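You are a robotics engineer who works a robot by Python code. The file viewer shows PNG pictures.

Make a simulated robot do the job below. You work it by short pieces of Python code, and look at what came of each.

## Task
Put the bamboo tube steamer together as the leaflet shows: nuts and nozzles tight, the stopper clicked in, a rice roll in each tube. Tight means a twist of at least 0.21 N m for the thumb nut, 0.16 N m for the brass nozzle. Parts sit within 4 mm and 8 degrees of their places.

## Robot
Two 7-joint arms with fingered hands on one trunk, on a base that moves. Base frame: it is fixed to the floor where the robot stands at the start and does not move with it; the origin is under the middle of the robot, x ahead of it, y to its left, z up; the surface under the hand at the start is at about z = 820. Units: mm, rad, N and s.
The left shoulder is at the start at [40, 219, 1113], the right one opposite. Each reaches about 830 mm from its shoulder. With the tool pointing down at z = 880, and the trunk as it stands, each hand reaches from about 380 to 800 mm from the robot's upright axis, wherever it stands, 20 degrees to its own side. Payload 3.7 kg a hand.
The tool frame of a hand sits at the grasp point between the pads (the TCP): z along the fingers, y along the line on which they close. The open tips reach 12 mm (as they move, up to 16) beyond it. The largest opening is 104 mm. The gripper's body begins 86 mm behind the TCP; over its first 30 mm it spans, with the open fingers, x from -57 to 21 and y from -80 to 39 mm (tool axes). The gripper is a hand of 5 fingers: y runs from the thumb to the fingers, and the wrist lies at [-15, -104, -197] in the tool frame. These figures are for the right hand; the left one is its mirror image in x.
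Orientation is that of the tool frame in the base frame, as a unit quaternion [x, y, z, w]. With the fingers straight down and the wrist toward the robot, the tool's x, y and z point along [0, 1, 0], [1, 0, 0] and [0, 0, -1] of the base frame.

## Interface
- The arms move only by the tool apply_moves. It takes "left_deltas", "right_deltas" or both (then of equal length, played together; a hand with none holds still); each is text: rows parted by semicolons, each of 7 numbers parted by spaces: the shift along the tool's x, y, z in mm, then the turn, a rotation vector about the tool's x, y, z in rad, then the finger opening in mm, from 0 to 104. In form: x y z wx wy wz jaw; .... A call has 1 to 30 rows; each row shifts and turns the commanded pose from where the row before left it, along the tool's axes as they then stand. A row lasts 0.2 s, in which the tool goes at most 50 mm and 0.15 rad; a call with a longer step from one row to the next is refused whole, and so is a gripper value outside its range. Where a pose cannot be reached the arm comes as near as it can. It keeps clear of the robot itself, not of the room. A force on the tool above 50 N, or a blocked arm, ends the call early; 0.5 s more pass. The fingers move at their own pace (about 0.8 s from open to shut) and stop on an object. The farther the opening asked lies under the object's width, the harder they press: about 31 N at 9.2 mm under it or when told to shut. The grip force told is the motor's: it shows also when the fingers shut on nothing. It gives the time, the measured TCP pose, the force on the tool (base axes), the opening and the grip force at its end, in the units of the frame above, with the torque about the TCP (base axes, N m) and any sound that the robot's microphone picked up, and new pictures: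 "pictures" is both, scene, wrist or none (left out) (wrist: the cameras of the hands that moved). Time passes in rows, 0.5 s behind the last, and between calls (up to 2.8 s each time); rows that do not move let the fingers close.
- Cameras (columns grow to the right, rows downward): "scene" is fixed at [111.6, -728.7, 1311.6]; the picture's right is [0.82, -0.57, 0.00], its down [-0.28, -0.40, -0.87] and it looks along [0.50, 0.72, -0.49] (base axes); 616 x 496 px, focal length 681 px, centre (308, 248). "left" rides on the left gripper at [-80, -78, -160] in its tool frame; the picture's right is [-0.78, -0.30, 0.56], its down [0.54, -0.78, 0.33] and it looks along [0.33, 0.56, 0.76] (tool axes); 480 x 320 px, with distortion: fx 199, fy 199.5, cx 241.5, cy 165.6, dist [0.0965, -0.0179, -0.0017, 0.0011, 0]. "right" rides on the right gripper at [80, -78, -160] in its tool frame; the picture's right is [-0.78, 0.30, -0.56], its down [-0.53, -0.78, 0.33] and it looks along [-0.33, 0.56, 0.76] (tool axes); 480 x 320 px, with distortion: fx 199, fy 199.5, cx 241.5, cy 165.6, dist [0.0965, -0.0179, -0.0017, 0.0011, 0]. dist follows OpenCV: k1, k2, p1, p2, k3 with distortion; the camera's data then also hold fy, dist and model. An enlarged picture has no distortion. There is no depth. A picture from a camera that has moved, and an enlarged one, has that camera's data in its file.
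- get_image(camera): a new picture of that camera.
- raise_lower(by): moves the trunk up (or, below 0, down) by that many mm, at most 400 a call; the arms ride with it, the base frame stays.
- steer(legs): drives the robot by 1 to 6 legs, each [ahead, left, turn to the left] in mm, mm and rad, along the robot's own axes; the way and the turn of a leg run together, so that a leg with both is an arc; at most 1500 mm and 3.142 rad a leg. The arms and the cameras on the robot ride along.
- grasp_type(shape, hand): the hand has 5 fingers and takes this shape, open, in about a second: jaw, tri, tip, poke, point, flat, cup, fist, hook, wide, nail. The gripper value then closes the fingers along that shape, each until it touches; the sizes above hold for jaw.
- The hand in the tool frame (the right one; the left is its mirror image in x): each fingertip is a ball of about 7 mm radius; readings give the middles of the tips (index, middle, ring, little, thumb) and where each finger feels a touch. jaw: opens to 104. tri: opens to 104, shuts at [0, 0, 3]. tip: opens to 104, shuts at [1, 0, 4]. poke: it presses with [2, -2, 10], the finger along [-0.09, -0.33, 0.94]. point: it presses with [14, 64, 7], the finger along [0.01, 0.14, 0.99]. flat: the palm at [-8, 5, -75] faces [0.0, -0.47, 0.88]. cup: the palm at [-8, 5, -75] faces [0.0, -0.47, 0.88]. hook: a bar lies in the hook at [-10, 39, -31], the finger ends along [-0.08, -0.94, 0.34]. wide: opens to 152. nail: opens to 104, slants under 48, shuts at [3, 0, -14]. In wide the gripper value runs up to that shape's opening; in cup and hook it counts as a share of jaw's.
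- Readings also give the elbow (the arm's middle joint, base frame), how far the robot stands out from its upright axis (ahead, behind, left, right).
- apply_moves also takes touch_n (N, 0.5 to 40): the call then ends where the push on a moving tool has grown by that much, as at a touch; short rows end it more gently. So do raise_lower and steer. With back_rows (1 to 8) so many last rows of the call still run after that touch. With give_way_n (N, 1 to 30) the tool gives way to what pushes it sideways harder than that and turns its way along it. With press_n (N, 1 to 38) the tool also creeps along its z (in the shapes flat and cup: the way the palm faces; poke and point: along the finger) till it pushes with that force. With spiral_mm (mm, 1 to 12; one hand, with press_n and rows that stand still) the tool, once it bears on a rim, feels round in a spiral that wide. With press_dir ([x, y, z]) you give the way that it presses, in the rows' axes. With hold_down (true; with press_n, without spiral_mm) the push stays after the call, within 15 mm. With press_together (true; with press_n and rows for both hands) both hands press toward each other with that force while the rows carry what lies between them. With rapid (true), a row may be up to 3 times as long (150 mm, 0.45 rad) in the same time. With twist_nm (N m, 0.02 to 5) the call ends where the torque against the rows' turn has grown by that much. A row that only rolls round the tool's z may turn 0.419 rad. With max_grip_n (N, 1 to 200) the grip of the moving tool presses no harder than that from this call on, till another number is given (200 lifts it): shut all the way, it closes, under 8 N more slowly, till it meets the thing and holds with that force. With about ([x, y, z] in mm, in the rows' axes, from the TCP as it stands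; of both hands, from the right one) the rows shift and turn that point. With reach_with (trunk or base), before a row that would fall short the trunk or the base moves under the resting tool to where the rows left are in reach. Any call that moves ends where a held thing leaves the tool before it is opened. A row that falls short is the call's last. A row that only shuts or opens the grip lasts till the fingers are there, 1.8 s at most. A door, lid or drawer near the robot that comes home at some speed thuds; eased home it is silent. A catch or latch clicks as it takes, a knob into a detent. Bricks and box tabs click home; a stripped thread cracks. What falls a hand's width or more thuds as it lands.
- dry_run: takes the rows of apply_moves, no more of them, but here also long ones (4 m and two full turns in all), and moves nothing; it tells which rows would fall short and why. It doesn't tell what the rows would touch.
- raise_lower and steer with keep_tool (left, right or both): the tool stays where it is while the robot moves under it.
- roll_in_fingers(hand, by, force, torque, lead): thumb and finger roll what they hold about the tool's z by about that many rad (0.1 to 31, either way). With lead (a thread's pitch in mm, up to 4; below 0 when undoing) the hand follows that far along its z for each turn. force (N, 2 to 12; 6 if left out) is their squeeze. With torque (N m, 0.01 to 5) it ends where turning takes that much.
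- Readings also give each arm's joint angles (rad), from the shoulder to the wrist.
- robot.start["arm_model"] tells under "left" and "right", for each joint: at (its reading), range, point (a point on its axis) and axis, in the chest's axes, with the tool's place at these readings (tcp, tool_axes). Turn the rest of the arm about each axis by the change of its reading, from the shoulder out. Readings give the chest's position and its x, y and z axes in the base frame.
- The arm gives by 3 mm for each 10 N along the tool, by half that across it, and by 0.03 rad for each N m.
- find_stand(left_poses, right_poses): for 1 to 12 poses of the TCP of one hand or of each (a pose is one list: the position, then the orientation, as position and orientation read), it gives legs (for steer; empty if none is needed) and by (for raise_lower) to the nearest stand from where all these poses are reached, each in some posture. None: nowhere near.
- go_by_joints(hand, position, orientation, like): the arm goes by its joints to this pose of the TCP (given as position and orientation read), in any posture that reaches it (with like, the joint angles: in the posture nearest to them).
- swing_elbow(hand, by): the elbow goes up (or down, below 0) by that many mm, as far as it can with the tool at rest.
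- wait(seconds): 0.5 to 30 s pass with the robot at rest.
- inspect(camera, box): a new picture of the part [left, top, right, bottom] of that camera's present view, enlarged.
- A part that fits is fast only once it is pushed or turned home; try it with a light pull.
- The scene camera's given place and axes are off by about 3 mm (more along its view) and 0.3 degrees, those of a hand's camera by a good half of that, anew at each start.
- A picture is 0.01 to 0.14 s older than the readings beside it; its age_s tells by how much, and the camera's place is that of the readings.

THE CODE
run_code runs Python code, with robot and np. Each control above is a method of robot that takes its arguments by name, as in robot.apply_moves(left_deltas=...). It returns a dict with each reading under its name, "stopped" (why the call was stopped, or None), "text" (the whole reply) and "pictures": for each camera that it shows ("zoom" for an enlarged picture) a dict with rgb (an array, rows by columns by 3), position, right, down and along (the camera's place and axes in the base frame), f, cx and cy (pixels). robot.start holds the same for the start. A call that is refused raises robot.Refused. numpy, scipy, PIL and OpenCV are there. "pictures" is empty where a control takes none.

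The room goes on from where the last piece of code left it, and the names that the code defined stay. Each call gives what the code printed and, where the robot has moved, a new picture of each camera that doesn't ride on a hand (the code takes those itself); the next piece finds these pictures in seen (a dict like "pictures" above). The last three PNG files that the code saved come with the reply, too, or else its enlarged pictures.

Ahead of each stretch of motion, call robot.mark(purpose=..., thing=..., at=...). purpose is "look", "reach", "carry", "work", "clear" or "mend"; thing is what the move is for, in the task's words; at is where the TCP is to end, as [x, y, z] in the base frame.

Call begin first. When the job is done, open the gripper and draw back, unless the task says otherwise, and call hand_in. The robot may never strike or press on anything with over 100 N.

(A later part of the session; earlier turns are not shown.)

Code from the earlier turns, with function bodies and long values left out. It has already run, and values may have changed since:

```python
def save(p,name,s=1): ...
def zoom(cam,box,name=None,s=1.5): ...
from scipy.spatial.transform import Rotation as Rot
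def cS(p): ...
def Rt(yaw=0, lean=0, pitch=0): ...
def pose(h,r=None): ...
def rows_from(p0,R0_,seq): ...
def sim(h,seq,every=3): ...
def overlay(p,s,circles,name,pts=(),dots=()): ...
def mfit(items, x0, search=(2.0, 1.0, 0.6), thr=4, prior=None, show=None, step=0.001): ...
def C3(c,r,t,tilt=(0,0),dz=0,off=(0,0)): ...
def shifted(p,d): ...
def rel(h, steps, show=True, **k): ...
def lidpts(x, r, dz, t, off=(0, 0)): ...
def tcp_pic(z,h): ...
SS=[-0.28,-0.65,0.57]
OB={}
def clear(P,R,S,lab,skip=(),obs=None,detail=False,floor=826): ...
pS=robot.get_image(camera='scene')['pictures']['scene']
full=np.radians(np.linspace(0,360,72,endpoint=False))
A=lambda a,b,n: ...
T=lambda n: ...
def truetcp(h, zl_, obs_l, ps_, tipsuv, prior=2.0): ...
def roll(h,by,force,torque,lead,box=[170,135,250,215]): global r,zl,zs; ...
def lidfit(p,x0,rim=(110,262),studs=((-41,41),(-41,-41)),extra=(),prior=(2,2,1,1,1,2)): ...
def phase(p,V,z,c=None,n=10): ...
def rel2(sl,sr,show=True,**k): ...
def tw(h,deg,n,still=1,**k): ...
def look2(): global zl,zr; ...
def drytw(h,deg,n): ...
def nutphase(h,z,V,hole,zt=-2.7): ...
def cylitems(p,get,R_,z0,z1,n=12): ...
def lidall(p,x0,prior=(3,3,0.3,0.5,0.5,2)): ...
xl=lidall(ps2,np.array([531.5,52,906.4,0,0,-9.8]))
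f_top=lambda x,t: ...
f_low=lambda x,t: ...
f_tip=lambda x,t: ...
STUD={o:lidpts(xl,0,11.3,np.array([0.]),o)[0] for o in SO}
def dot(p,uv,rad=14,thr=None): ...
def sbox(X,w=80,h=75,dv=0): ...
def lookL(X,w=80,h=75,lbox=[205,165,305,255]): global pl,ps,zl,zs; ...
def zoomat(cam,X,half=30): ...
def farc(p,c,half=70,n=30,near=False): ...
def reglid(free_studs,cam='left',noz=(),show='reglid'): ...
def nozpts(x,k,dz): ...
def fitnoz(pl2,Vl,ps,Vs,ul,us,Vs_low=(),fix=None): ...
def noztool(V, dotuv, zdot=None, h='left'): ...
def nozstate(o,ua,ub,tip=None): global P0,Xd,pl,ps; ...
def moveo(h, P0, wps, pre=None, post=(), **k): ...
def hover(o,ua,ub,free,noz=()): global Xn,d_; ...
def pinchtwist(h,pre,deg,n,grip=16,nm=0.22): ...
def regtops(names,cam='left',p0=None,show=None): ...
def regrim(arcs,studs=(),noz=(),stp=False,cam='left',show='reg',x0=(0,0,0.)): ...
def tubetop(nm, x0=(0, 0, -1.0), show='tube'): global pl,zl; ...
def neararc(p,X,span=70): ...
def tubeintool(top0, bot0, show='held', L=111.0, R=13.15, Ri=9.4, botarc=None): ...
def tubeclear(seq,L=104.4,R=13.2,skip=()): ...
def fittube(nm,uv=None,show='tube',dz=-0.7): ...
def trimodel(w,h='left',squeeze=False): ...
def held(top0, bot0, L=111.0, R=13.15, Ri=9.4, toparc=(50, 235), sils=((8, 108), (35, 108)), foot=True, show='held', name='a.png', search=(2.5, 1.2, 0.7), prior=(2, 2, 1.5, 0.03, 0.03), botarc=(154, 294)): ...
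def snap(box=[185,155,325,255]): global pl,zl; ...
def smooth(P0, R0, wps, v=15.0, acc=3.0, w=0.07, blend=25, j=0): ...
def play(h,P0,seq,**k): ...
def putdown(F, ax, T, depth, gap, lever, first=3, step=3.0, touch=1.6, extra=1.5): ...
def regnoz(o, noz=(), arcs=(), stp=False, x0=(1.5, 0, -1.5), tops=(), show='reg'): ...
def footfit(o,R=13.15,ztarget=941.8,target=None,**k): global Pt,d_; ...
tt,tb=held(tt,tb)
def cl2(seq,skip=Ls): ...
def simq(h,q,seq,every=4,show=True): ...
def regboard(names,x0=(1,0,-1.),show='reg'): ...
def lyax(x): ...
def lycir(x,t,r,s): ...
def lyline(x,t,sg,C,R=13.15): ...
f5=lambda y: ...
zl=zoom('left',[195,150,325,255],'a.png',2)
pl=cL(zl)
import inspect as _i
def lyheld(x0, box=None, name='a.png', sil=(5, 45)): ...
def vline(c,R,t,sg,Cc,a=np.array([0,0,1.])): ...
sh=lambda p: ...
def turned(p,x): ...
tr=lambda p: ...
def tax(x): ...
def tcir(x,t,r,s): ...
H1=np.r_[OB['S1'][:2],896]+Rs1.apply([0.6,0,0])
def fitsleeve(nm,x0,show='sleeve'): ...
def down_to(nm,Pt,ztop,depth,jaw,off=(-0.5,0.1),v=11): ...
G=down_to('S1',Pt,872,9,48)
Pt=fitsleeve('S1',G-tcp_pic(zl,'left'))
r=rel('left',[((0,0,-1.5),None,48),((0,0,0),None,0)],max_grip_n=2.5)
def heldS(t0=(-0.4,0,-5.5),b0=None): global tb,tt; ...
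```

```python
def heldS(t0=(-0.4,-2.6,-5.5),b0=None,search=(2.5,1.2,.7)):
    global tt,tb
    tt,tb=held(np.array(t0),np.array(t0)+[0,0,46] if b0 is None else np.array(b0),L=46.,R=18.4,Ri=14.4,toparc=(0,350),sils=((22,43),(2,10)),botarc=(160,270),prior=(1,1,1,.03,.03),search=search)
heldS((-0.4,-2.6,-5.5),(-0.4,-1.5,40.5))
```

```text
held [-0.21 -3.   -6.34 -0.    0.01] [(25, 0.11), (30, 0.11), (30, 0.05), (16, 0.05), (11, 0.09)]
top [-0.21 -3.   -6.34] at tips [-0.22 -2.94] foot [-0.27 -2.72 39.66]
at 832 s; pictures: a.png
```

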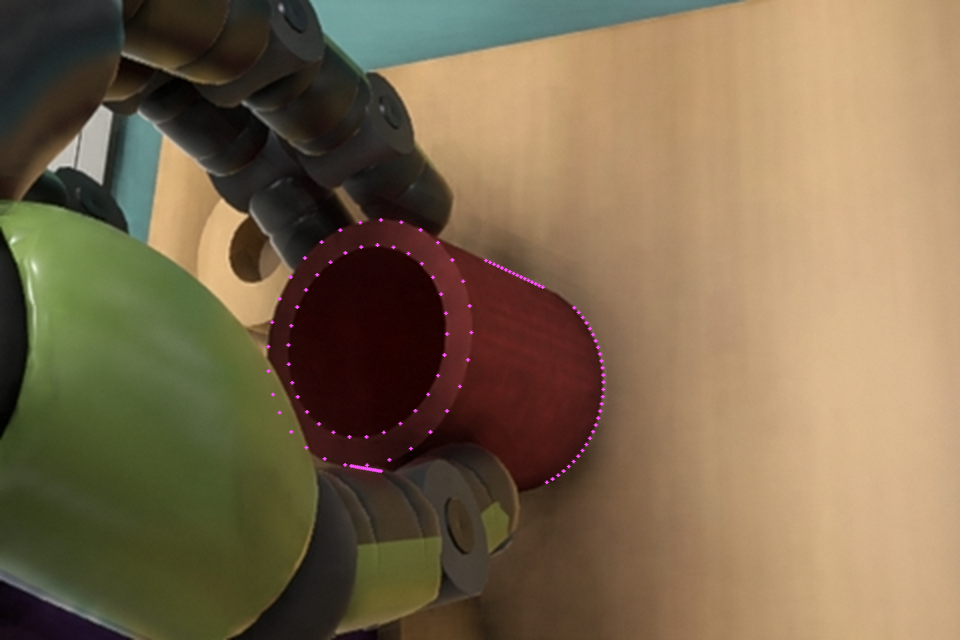

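```python
Rm=pose('left')[1]; P0=np.array([557.9,258.3,866.3])
robot.mark(purpose='carry',thing='red sleeve',at=[578,84,1082])
seq=smooth(P0,Rm,[(P0+[0,0,26],Rm,0)],v=12,acc=3,j=0)
r=play('left',P0,seq); print(r.get('left_touch'))
snap([195,150,325,255]); heldS(tt,tb)
def heldclear(seq,tt,tb,R,skip=()):
    a=(tb-tt); L=np.linalg.norm(a); a=a/L; rr=min(4.,R/2)
    S=np.array([[*(tt+a*s+[(R-rr)*np.cos(t),(R-rr)*np.sin(t),0]),rr] for s in np.linspace(rr,L-rr,int(L/7)+2) for t in np.arange(0,6.28,.5)])
    return [clear(P,Q,S,np.array(['held']*len(S)),skip,detail=True)[0] for P,Q,j in seq]
P1=P0+[0,0,26]; Rh=Rt(-55); TT={(41,41):np.array([577.9,84.1,1029.2]),(-41,-41):np.array([483.2,18.1,1029.2])}
Hh=TT[(41,41)]+[0,0,12]-Rh.apply(tb)
wps=[(P1+[0,0,85],Rm,0),(np.array([572,150,1090.]),Rt(-58),0),(Hh+[0,0,8],Rh,0),(Hh,Rh,0)]
seq=smooth(P1,Rm,wps,v=24,acc=3.3,j=0,blend=40); print(len(seq))
for (P,R,j),a,b in zip(seq,cl2([(P,R,34) for P,R,j in seq],('S1',)),heldclear(seq,tt,tb,18.5,('S1',))): print(P.round(),a,b)
print(robot.dry_run(left_deltas=rows_from(P1,Rm,seq))['text'][:200]); sim('left',seq,4)
```

```text
left p [556.7 258.5 892.1] yaw -63.7 z [ 0.  0. -1.] F [0.5, -0.5, -0.2] T [0.01, 0.05, 0.01] w 30.3 g 2.2 elb [247.1, 443.7, 1031.0] q [0.234, 0.918, -0.197, 1.864, 1.407, -1.332, -0.75]
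  * left_touch : [[-5.5, 14.3, 4.4], [7.5, 15.3, 4.1], None, None, [0.5, -19.8, 3.0]]
  * left joints allow a turn about the tool's z of : [2.793, -2.443]
  t 834.3 chest [145.0, -22.3, 1216.0]
tips [-8.0, 20.2, 3.6] [9.3, 20.7, 4.0] [0.1, -26.9, 3.2]
[[-5.5, 14.3, 4.4], [7.5, 15.3, 4.1], None, None, [0.5, -19.8, 3.0]]
held [-0.13 -2.04 -6.6   0.   -0.  ] [(25, 0.1), (30, 0.13), (30, 0.05), (16, 0.04), (10, 0.14)]
top [-0.13 -2.04 -6.6 ] at tips [-0.11 -2.06] foot [-0.04 -2.14 39.4 ]
20
[558. 258. 894.] ('R1', 'thumb', 15.7) ('H1', 'held', 14.0)
[558. 258. 899.] ('R1', 'thumb', 15.7) ('H1', 'held', 16.2)
[558. 258. 908.] ('R1', 'thumb', 15.7) ('R1', 'held', 19.0)
[558. 258. 920.] ('R1', 'thumb', 16.4) ('R1', 'held', 19.0)
[558. 258. 934.] ('R1', 'thumb', 18.1) ('R1', 'held', 19.0)
[558. 257. 953.] ('R1', 'thumb', 27.1) ('R1', 'held', 20.1)
[559. 252. 973.] ('R1', 'thumb', 45.2) ('R1', 'held', 27.3)
[560. 241. 994.] ('R1', 'thumb', 67.1) ('R1', 'held', 47.0)
[ 562.  225. 1012.] ('earA', 'index', 79.9) ('earA', 'held', 62.1)
[ 564.  209. 1029.] ('B4141', 'index', 70.0) ('earA', 'held', 67.7)
[ 566.  193. 1046.] ('B4141', 'index', 59.1) ('B4141', 'held', 79.4)
[ 569.  176. 1063.] ('B4141', 'index', 53.9) ('B4141', 'held', 63.1)
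[ 571.  158. 1077.] ('B4141', 'index', 49.8) ('B4141', 'held', 46.4)
[ 573.  139. 1086.] ('B4141', 'index', 48.5) ('B4141', 'held', 32.3)
[ 575.  121. 1089.] ('B4141', 'index', 49.1) ('B4141', 'held', 22.8)
[ 577.  106. 1089.] ('B4141', 'index', 48.7) ('B4141', 'held', 20.0)
[ 578.   95. 1088.] ('B4141', 'index', 47.6) ('B4141', 'held', 18.8)
[ 579.   86. 1086.] ('B4141', 'index', 46.4) ('B4141', 'held', 16.7)
[ 579.   83. 1083.] ('B4141', 'thumb', 43.4) ('B4141', 'held', 13.7)
[ 579.   82. 1081.] ('B4141', 'thumb', 41.5) ('B4141', 'held', 11.7)
every row is in reach
left fingertips at the last pose, as now bent (base frame): [[582.0, 63.0, 1076.0], [596.0, 71.0, 1076.0], [593.0, 102.0, 1139.0], [603.0, 110.0, 1145.0], [562.0, 105.0, 1077.0]]
   0 [558. 258. 894.] e0.0 elb [ 250.  444. 1031.] [ 0.24  0.92 -0.2   1.86  1.41 -1.34 -0.75]
   4 [558. 258. 934.] e0.0 elb [ 260.  450. 1044.] [ 0.31  0.95 -0.18  1.9   1.45 -1.4  -0.68]
   8 [ 562.  225. 1012.] e0.0 elb [ 303.  445. 1061.] [ 0.55  0.92 -0.24  1.99  1.47 -1.55 -0.43]
   12 [ 571.  158. 1077.] e0.0 elb [ 374.  408. 1078.] [ 0.86  0.76 -0.39  2.04  1.41 -1.68 -0.11]
   16 [ 578.   95. 1088.] e0.2 elb [ 415.  366. 1082.] [ 0.98  0.6  -0.53  2.04  1.28 -1.71  0.08]
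   19 [ 579.   82. 1081.] e0.0 elb [ 418.  359. 1078.] [ 0.97  0.58 -0.55  2.04  1.24 -1.7   0.1 ]
at 834 s; pictures: scene, a.png
```

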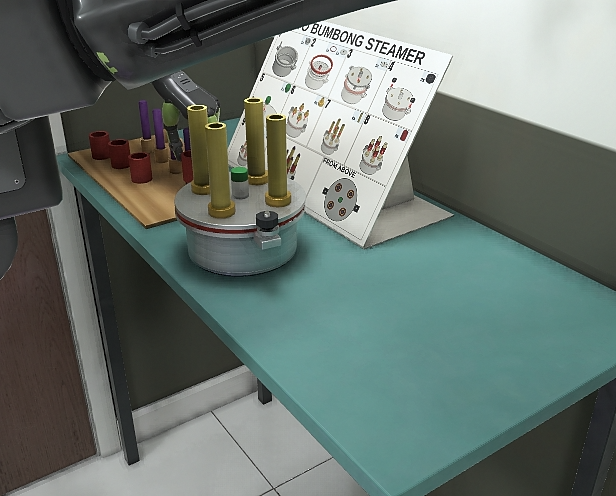

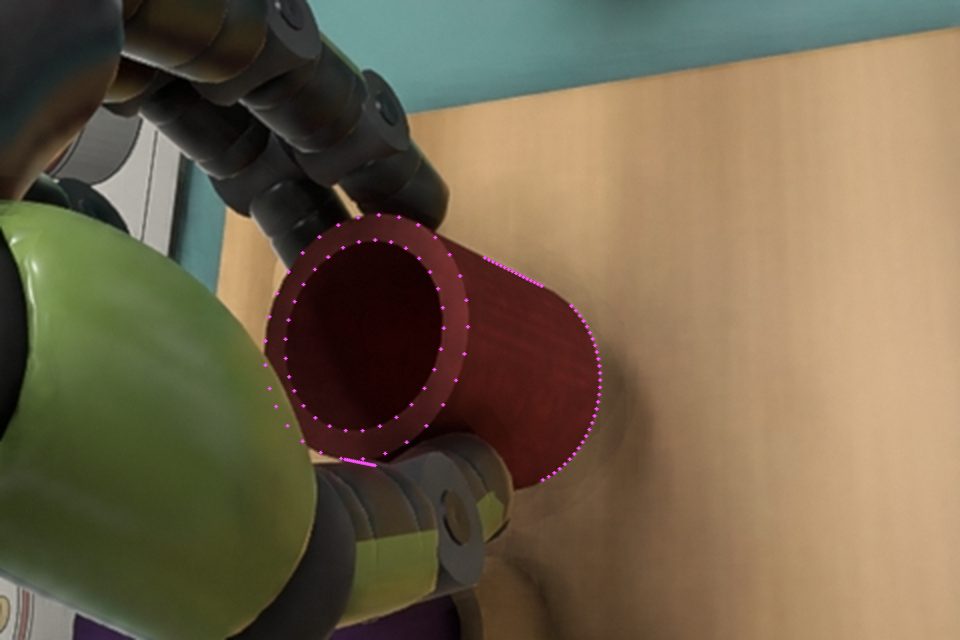

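```python
r=play('left',P1,seq); print(r.get('left_touch'))
snap([195,150,325,255]); heldS(tt,tb)
zs=zoom('scene',sbox([578,84,1045],60,60),'b.png',1.5); ps=shifted(cS(zs),SS)
r=robot.get_image(camera='left'); save(r['pictures']['left'],'c.png',2)
```

```text
left p [ 578.4   83.2 1080.2] yaw -55.0 z [-0. -0. -1.] F [-0.2, 0.7, 0.3] T [0.0, 0.0, -0.01] w 30.3 g 2.6 elb [413.3, 360.1, 1080.2] q [0.97, 0.586, -0.55, 2.056, 1.246, -1.698, 0.112]
  * left_touch : [[-4.1, 14.6, 4.1], [7.2, 14.7, 4.4], None, None, [-0.2, -20.0, 2.9]]
  * left joints allow a turn about the tool's z of : [3.142, -3.142]
  t 839.2 chest [144.4, -24.6, 1217.0]
tips [-8.0, 20.2, 3.6] [9.3, 20.7, 4.0] [0.1, -26.9, 3.2]
[[-4.1, 14.6, 4.1], [7.2, 14.7, 4.4], None, None, [-0.2, -20.0, 2.9]]
held [-0.07 -1.99 -6.58  0.   -0.  ] [(24, 0.09), (30, 0.15), (30, 0.05), (16, 0.05), (14, 0.27)]
top [-0.07 -1.99 -6.58] at tips [-0.03 -2.03] foot [ 0.1  -2.18 39.42]
at 839 s; pictures: scene, a.png, b.png, c.png
```

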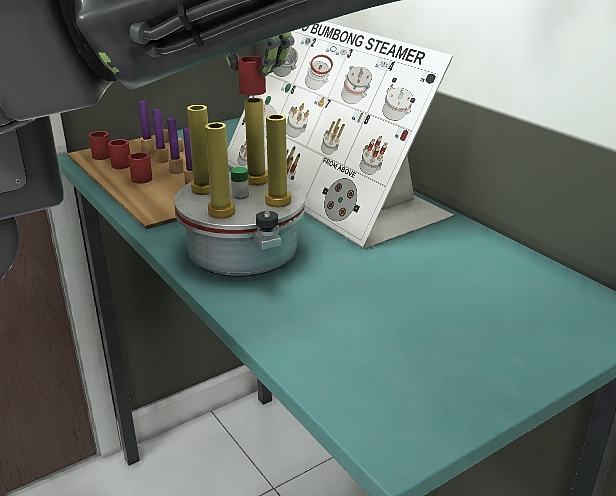

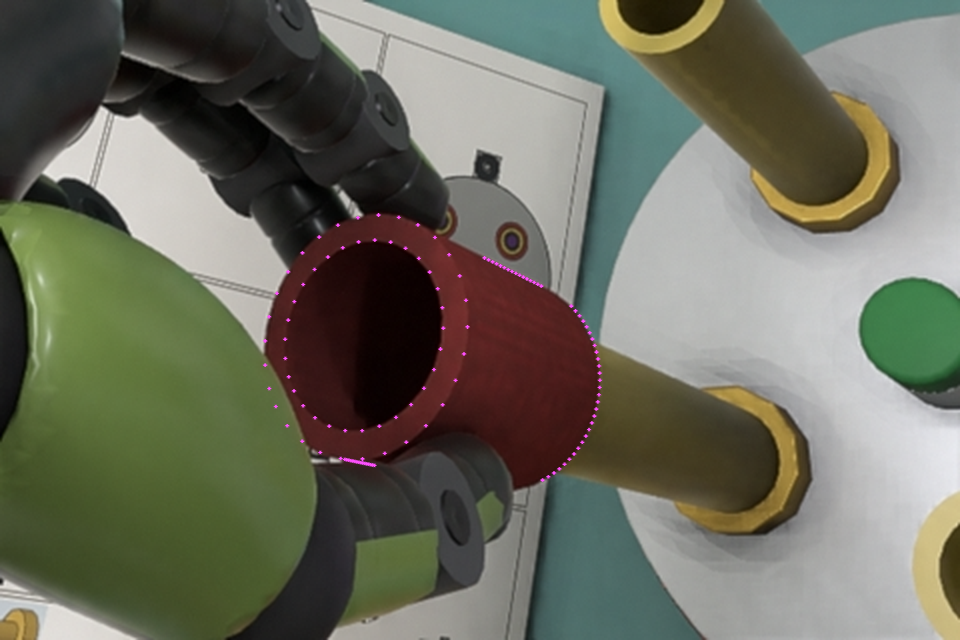

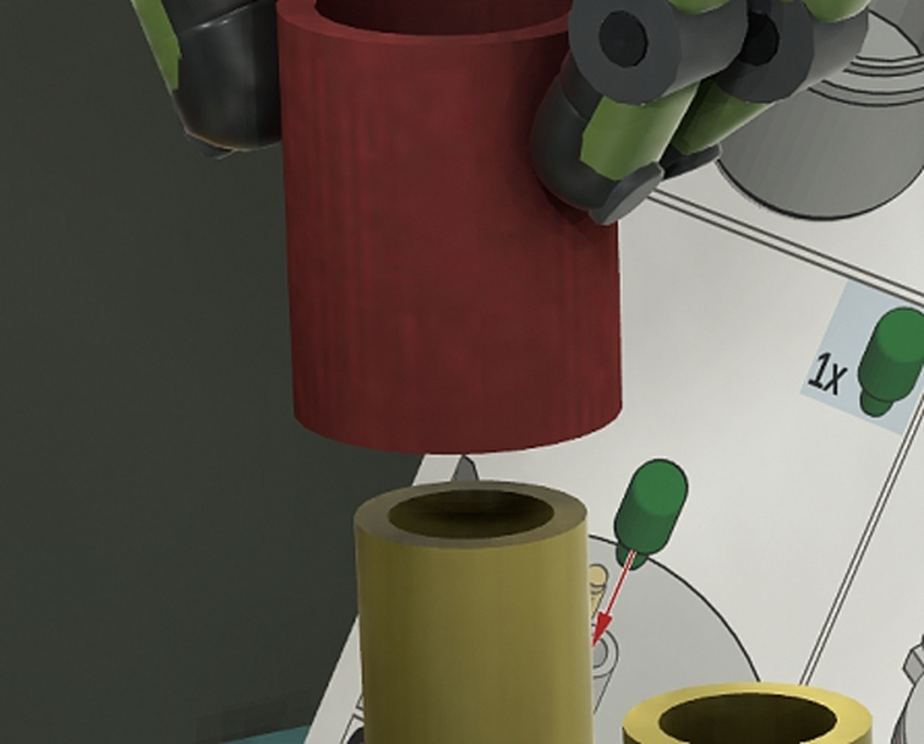

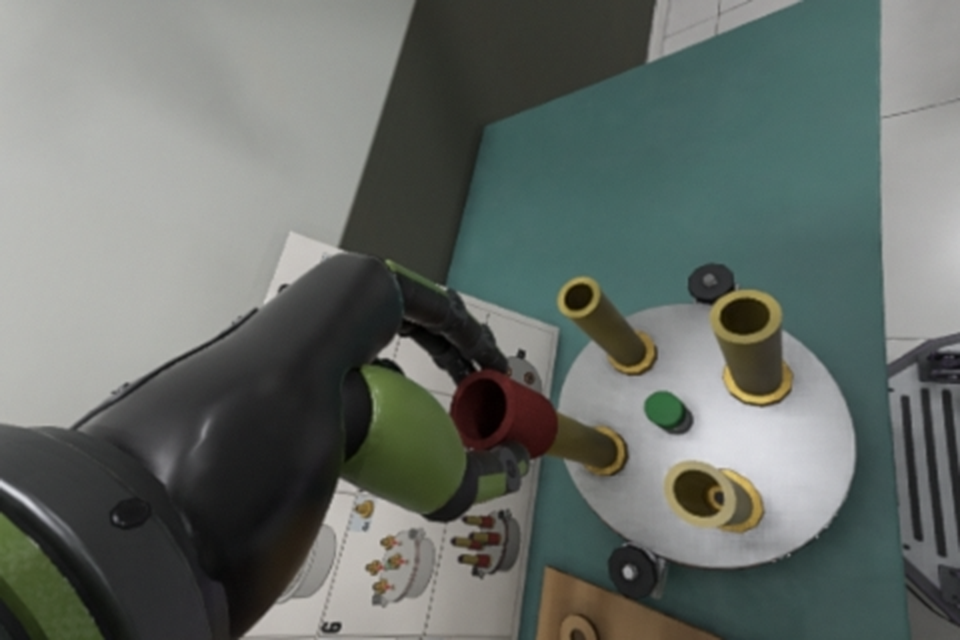

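```python
ZT=1029.2
for k in STUD: TT.setdefault(k,np.r_[STUD[k][:2],ZT])
def turnedp(p,x,c):
    q=dict(p); Q=Rot.from_rotvec(np.array(x[3:6])*1e-3)
    q['position']=c+Q.apply(p['position']-c)+x[:3]
    for k in('right','down','along'): q[k]=Q.apply(p[k])
    return q
def szoom(X,w=46,h=40): return shifted(cS(zoom('scene',sbox(X,w,h))),SS)
def align(o,kind='S',skipL=(),skipS=(),ssil=(1,-1),x0=(1,0,-0.5),tsil=(1,-1),sleeved=()):
    global xa,pS
    c0=pl['position'].copy(); Rm=pose('left')[1]; Pq=tcp_pic(zl,'left'); Cs=ps['position']; Cl=c0+np.array(x0)
    tr=lambda p:(lambda x:turnedp(p,x,c0)); R_,Ri_,L_=(18.4,14.4,46.) if kind=='S' else (RR,None,LR)
    top=Pq+x0+Rm.apply(tt); a0=Rm.apply(tb-tt); a0/=-a0[2]
    ks=list(STUD); ix={k:11+2*i for i,k in enumerate(ks)}; cen=lambda x,k:np.array([x[ix[k]],x[ix[k]+1],ZT])
    foot=lambda x:np.array([x[19],x[20],919.4]); tx=lambda x:(foot(x)-cen(x,o))/np.linalg.norm(foot(x)-cen(x,o))
    X0=[*x0,0,0,0,*top,a0[0]*1e3,a0[1]*1e3]+[v for k in ks for v in TT[k][:2]]+list(STUD[o][:2])
    pri=[3,3,3,6,6,6,3,3,3,30,30]+[1.0]*8+[0.7,0.7]
    it=[];nm=[]
    def add(n,*a): it.append(a); nm.append(n)
    aL=np.degrees(np.arctan2(*(Cl-top)[[1,0]])); aS=np.degrees(np.arctan2(*(Cs-top)[[1,0]]))
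    if kind=='S':
        add('topL',tr(pl),lambda x,t:tcir(x,t,R_,0),A(aL-120,aL+120,30)); add('topLi',tr(pl),lambda x,t:tcir(x,t,Ri_,0),full[::2])
        add('footL',tr(pl),lambda x,t:tcir(x,t,R_,L_),A(aL-45,aL+80,24))
        add('footS',ps,lambda x,t:tcir(x,t,R_,L_),A(aS-80,aS+80,30))
        for sg in ssil: add('silS',ps,lambda x,t,sg=sg:vline(x[6:9],R_,t,sg,Cs,tax(x)),np.linspace(26,44,10))
        add('silL',tr(pl),lambda x,t:vline(x[6:9],R_,t,1,Cl,tax(x)),np.linspace(22,43,10))
    else: rollitems(add,tr,Cl,Cs,aL,aS,ssil)
    for sg in tsil: add('tubesilL',tr(pl),lambda x,t,sg=sg:vline(cen(x,o),13.15,t,sg,Cl,tx(x)),np.linspace(*((32,100) if o not in sleeved else (18,58)),14))
    for sg in (1,-1): add('tubesilS',ps,lambda x,t,sg=sg:vline(cen(x,o),13.15,t,sg,Cs,tx(x)),np.linspace(3,24,10))
    for k in ks:
        if k not in skipS:
            p=ps if k==o else szoom(TT[k]); 
            for q in(13.15,9.4): add('S%s'%(k,),p,lambda x,t,k=k,q=q:C3(cen(x,k),q,t),full[::2])
        if k not in skipL and (k!=o or kind!='S'):
            p=pl if k==o else zoomat('left',TT[k],22)
            if p is not None:
                for q in(13.15,9.4): add('L%s'%(k,),tr(p),lambda x,t,k=k,q=q:C3(cen(x,k),q,t),full[::2])
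        Xf=np.r_[STUD[k][:2],919.4]; p=zoomat('left',Xf,18)
        if p is not None and k not in skipL and k not in sleeved: add('fl%s'%(k,),tr(p),lambda x,t,Xf=Xf:C3(Xf,18,t),neararc(p,Xf,80))
        if k==o and k not in sleeved and p is not None: add('tfoot',tr(p),lambda x,t:C3(foot(x),13.15,t),neararc(p,Xf,70))
    p=zoomat('left',[531.2,50.8,930],60)
    if p is not None: add('rim',tr(p),lambda x,t:lidpts(xl,92.6,0,t),full)
    x=xa=mfit(it,X0,search=(2.5,1.6,1.0,.6),prior=pri,show=None)
    for k in ks: TT[k]=cen(x,k)
    F=x[6:9]+tax(x)*L_; T=cen(x,o)
    print('cam',x[:6].round(1),'tcp',(c0+Rot.from_rotvec(x[3:6]*1e-3).apply(Pq-c0)+x[:3]).round(1)); print('foot',F.round(2),'axis x100',(tax(x)*100).round(1),'tube top',T.round(2),'tube axis x100',(tx(x)*100).round(1),'corr',(T-F)[:2].round(2),'gap',round(F[2]-ZT,1))
    print({k:TT[k][:2].round(1).tolist() for k in ks})
    overlay(turnedp(pl,x,c0),2,[],'a.png',dots=[f(x,t) for (p,f,t) in it if callable(p)]); overlay(ps,1.5,[],'b.png',dots=[f(x,t) for (p,f,t) in it if p is ps])
    global Ptrue; Ptrue=c0+Rot.from_rotvec(x[3:6]*1e-3).apply(Pq-c0)+x[:3]
    return F,tax(x),T,tx(x)
o=(41,41); F,ax,T,tx_=align(o,x0=(0.5,-0.5,0))
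```

```text
cam [ 1.8 -1.4 -2.9  0.3 -0.4  1.3] tcp [ 579.3   82.5 1078.6]
foot [ 577.04   84.53 1041.63] axis x100 [   0.6    0.4 -100. ] tube top [ 577.87   84.24 1029.2 ] tube axis x100 [   0.1    0.2 -100. ] corr [ 0.82 -0.29] gap 12.4
{(-41, 41): [497.2, 98.7], (-41, -41): [483.0, 17.9], (41, 41): [577.9, 84.2], (41, -41): [564.4, 4.0]}
at 839 s; pictures: a.png, b.png
```

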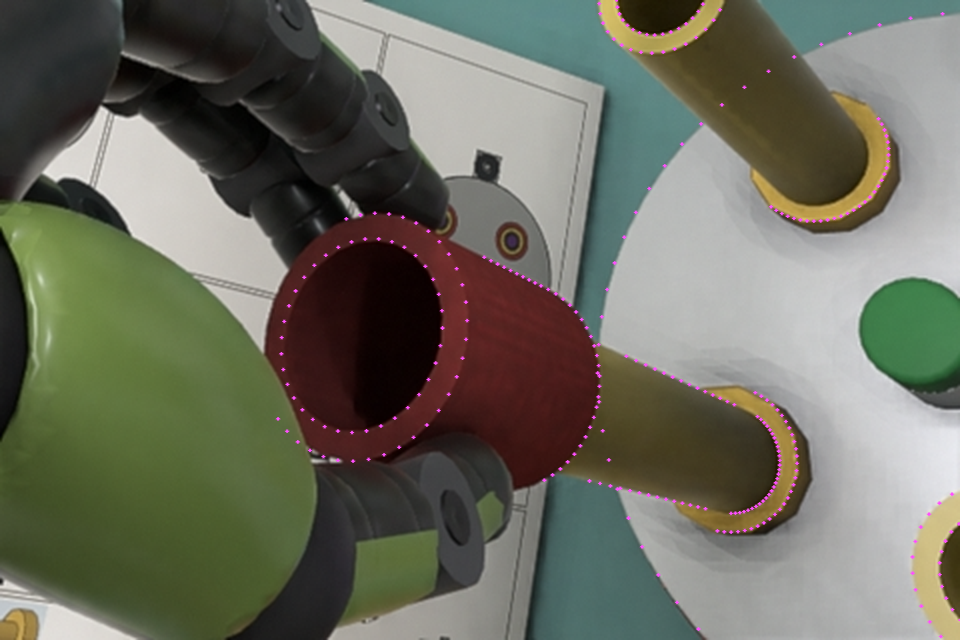

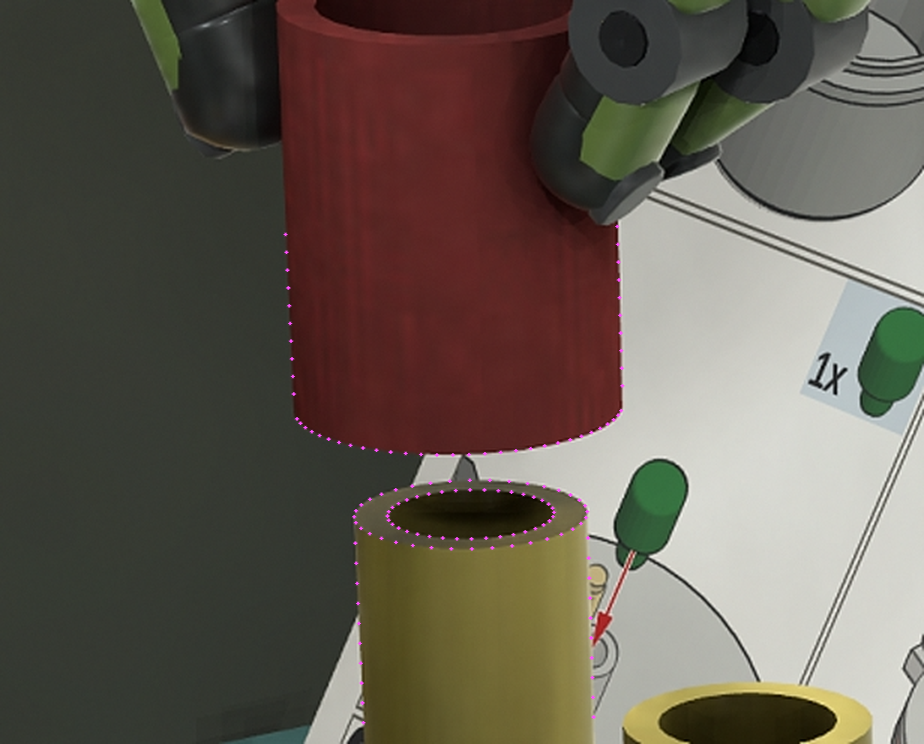

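```python
src=_i.getsource(align).replace("(18.4,14.4,46.)","(18.4,14.4,LS)"); 
exec(src)
for LS in (44.,45.,46.):
    print('L',LS); F,ax,T,tx_=align(o,x0=(1.5,-1.2,-2.5))
zs2=szoom([577,84.5,1075],50,44); overlay(zs2,1.5,[],'c.png',dots=[tcir(xa,full,18.4,0),tcir(xa,full,14.4,0)])
```

```text
L 44.0
cam [ 1.7 -1.3 -3.1 -0.2 -0.9  2.1] tcp [ 579.2   82.5 1078.5]
foot [ 576.82   84.58 1041.61] axis x100 [  -1.5    0.9 -100. ] tube top [ 577.86   84.24 1029.2 ] tube axis x100 [   0.1    0.1 -100. ] corr [ 1.05 -0.34] gap 12.4
{(-41, 41): [497.1, 98.7], (-41, -41): [483.1, 17.9], (41, 41): [577.9, 84.2], (41, -41): [564.4, 4.0]}
L 45.0
cam [ 1.7 -1.3 -2.9  0.1 -0.7  1.6] tcp [ 579.2   82.5 1078.7]
foot [ 576.94   84.58 1041.6 ] axis x100 [  -0.3    0.8 -100. ] tube top [ 577.87   84.24 1029.2 ] tube axis x100 [   0.1    0.2 -100. ] corr [ 0.92 -0.34] gap 12.4
{(-41, 41): [497.1, 98.7], (-41, -41): [483.0, 17.9], (41, 41): [577.9, 84.2], (41, -41): [564.4, 4.0]}
L 46.0
cam [ 1.8 -1.4 -2.9  0.4 -0.4  1.4] tcp [ 579.3   82.4 1078.7]
foot [ 577.04   84.53 1041.64] axis x100 [   0.6    0.5 -100. ] tube top [ 577.86   84.24 1029.2 ] tube axis x100 [   0.1    0.2 -100. ] corr [ 0.83 -0.29] gap 12.4
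{(-41, 41): [497.2, 98.7], (-41, -41): [483.1, 17.9], (41, 41): [577.9, 84.2], (41, -41): [564.4, 4.0]}
at 839 s; pictures: a.png, b.png, c.png
```

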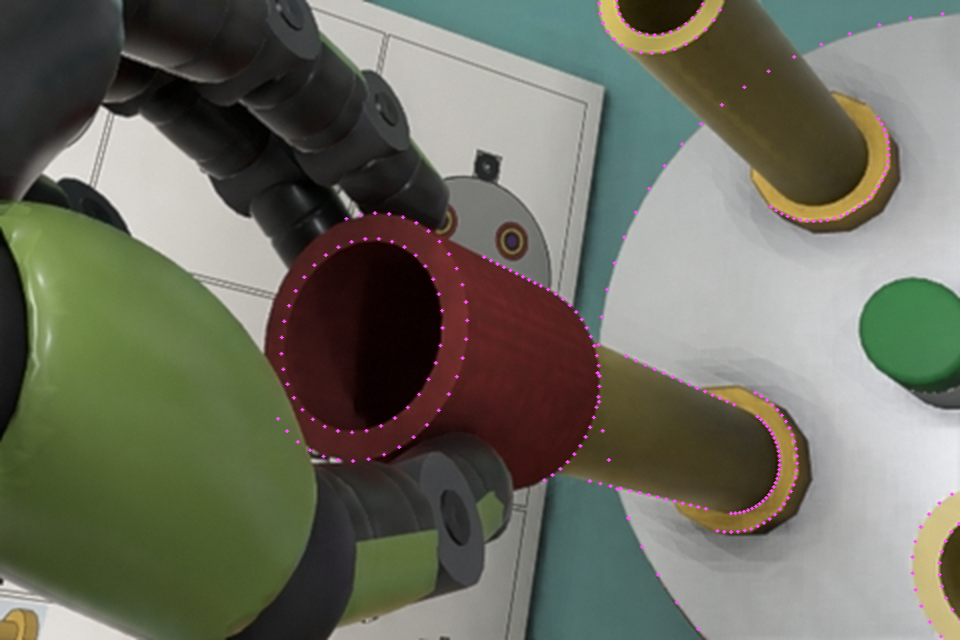

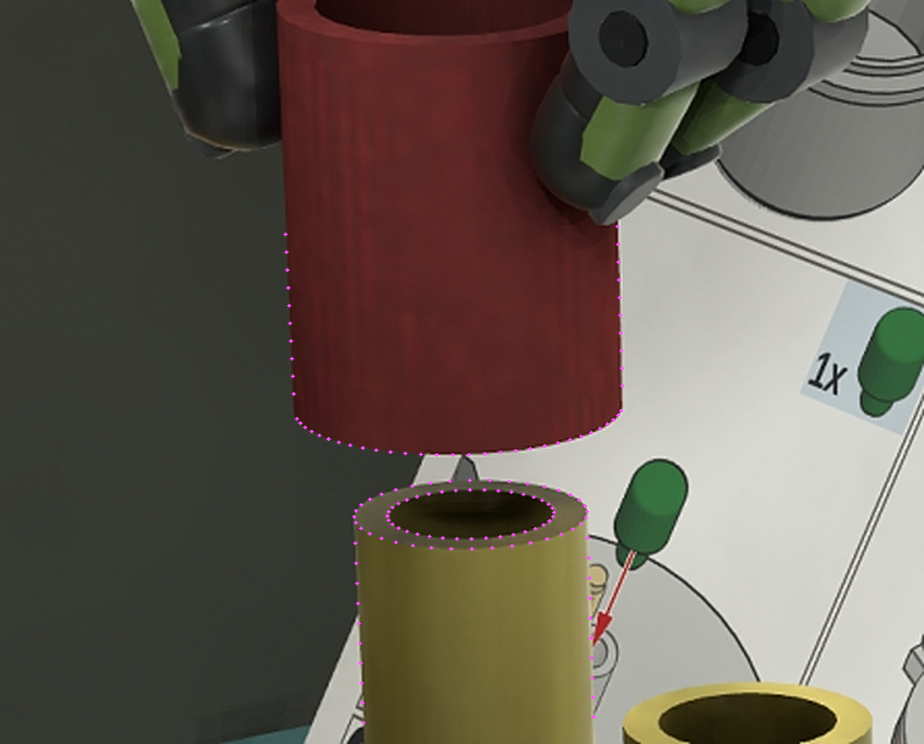

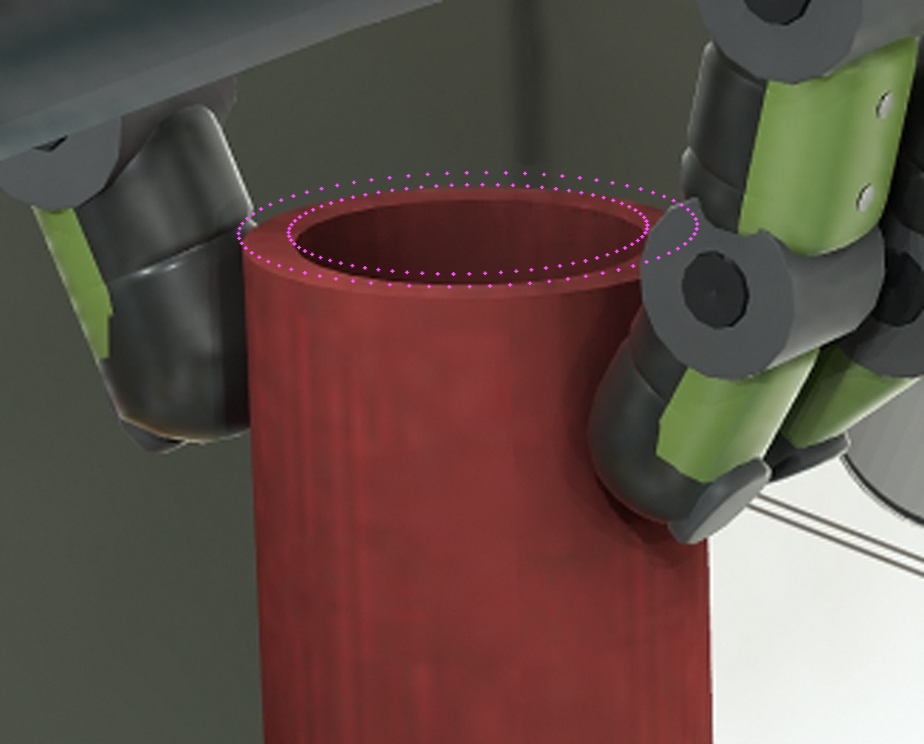

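```python
LS=45.; src=src.replace("(18.4,14.4,LS)","(18.25,14.25,LS)"); exec(src)
F,ax,T,tx_=align(o,x0=(1.5,-1.2,-2.5))
def feed(F,ax,T,tx_,lever,depth=8,touch=1.5):
    w=np.cross(ax,tx_); shift=np.r_[(T-F)[:2],0]-np.cross(w,ax*lever); gap=F[2]-T[2]; h0=max(gap-3.5,0)
    steps=[((shift+[0,0,-h0])/3,w/3)]*3+[((0,0,-2),)]*3; rest=gap-h0+depth-6; n=int(np.ceil(rest/3)); steps+=[((0,0,-rest/n),)]*n
    z0=pose('left')[0][2]; r=rel('left',steps,touch_n=touch); print('down',round(z0-pose('left')[0][2],1),r.get('left_touch')); return r
robot.mark(purpose='carry',thing='red sleeve',at=[579,82,960])
r=feed(F,ax,T,tx_,41)
snap([195,150,325,255]); t_old=tt.copy(); heldS(tt,tb)
zs=zoom('scene',sbox([578,84,1035],60,60),'b.png',1.5)
```

```text
cam [ 1.8 -1.4 -3.   0.2 -0.6  1.6] tcp [ 579.3   82.5 1078.6]
foot [ 576.8    84.42 1041.56] axis x100 [  -0.4    0.4 -100. ] tube top [ 577.86   84.24 1029.2 ] tube axis x100 [   0.1    0.2 -100. ] corr [ 1.07 -0.19] gap 12.4
{(-41, 41): [497.1, 98.7], (-41, -41): [483.1, 17.9], (41, 41): [577.9, 84.2], (41, -41): [564.4, 4.0]}
left p [ 577.7   82.7 1059.5] yaw -54.8 z [ 0.01 -0.01 -1.  ] F [0.3, -0.4, -0.4] T [0.02, -0.03, -0.02] w 30.3 g 2.7 elb [403.5, 362.7, 1068.7] q [0.909, 0.6, -0.56, 2.07, 1.208, -1.648, 0.087]
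  * left_touch : [[-4.8, 14.9, 4.0], [7.5, 15.1, 4.3], None, None, [-0.2, -19.9, 2.7]]
  * left joints allow a turn about the tool's z of : [3.142, -3.142]
  t 841.2 chest [144.3, -24.5, 1217.0]
down 20.7 [[-4.8, 14.9, 4.0], [7.5, 15.1, 4.3], None, None, [-0.2, -19.9, 2.7]]
held [-0.06 -2.02 -6.65  0.   -0.01] [(24, 0.12), (30, 0.14), (30, 0.05), (16, 0.06), (13, 0.21)]
top [-0.06 -2.02 -6.65] at tips [-0.05 -2.09] foot [-0.01 -2.32 39.35]
at 841 s; pictures: scene, a.png, b.png
```

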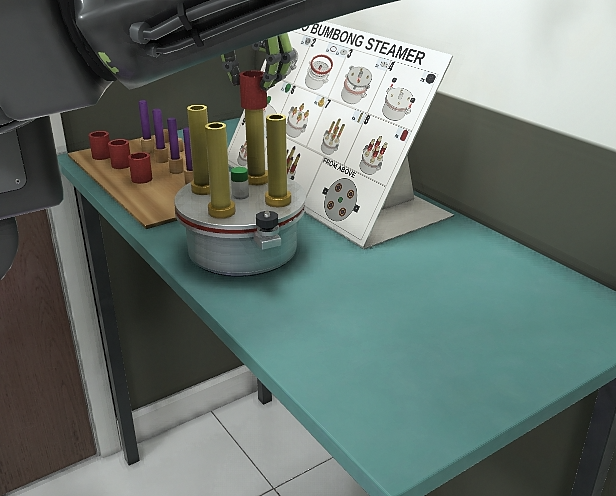

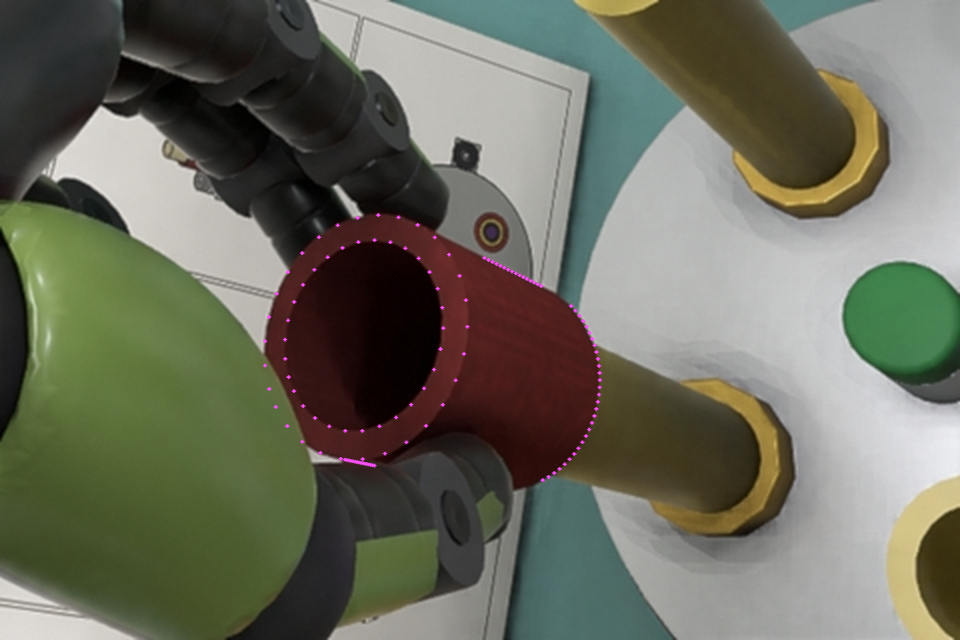

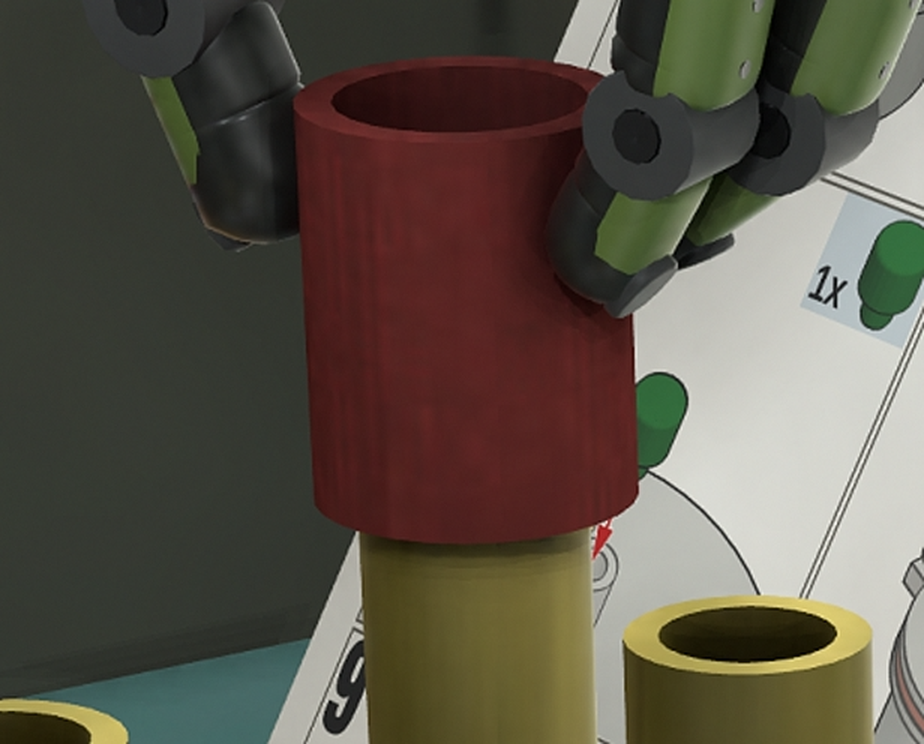

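```python
z0=pose('left')[0][2]
r=rel('left',[((0,0,-5),)]*17+[((0,0,-4),),((0,0,-3),),((0,0,-2),),((0,0,-1.5),),((0,0,-1.5),)],touch_n=1.8); print('down',z0-pose('left')[0][2],r.get('left_touch'))
snap([195,150,325,255]); heldS(tt,tb)
zs=zoom('scene',sbox([578,84,985],100,110),'b.png',1.5); ps=shifted(cS(zs),SS)
zoom('left',[150,130,330,260],'c.png',2);
```

```text
left p [577.7  84.6 963.6] yaw -54.8 z [ 0.01 -0.01 -1.  ] F [-0.2, -0.3, 0.0] T [0.0, 0.02, -0.04] w 30.3 g 2.3 elb [356.7, 373.3, 1021.4] q [0.667, 0.642, -0.609, 2.061, 1.054, -1.445, -0.035]
  * left_touch : [[-5.1, 15.2, 3.0], [7.3, 15.2, 3.0], None, None, [-0.2, -19.8, 3.2]]
  * left joints allow a turn about the tool's z of : [3.142, -1.222]
  t 845.9 chest [143.9, -25.5, 1215.4]
down 95.89999999999998 [[-5.1, 15.2, 3.0], [7.3, 15.2, 3.0], None, None, [-0.2, -19.8, 3.2]]
held [-0.27 -2.09 -7.13 -0.   -0.01] [(16, 0.1), (17, 0.08), (26, 0.15), (16, 0.02), (11, 0.17)]
top [-0.27 -2.09 -7.13] at tips [-0.29 -2.2 ] foot [-0.36 -2.59 38.87]
at 846 s; pictures: scene, a.png, b.png, c.png
```

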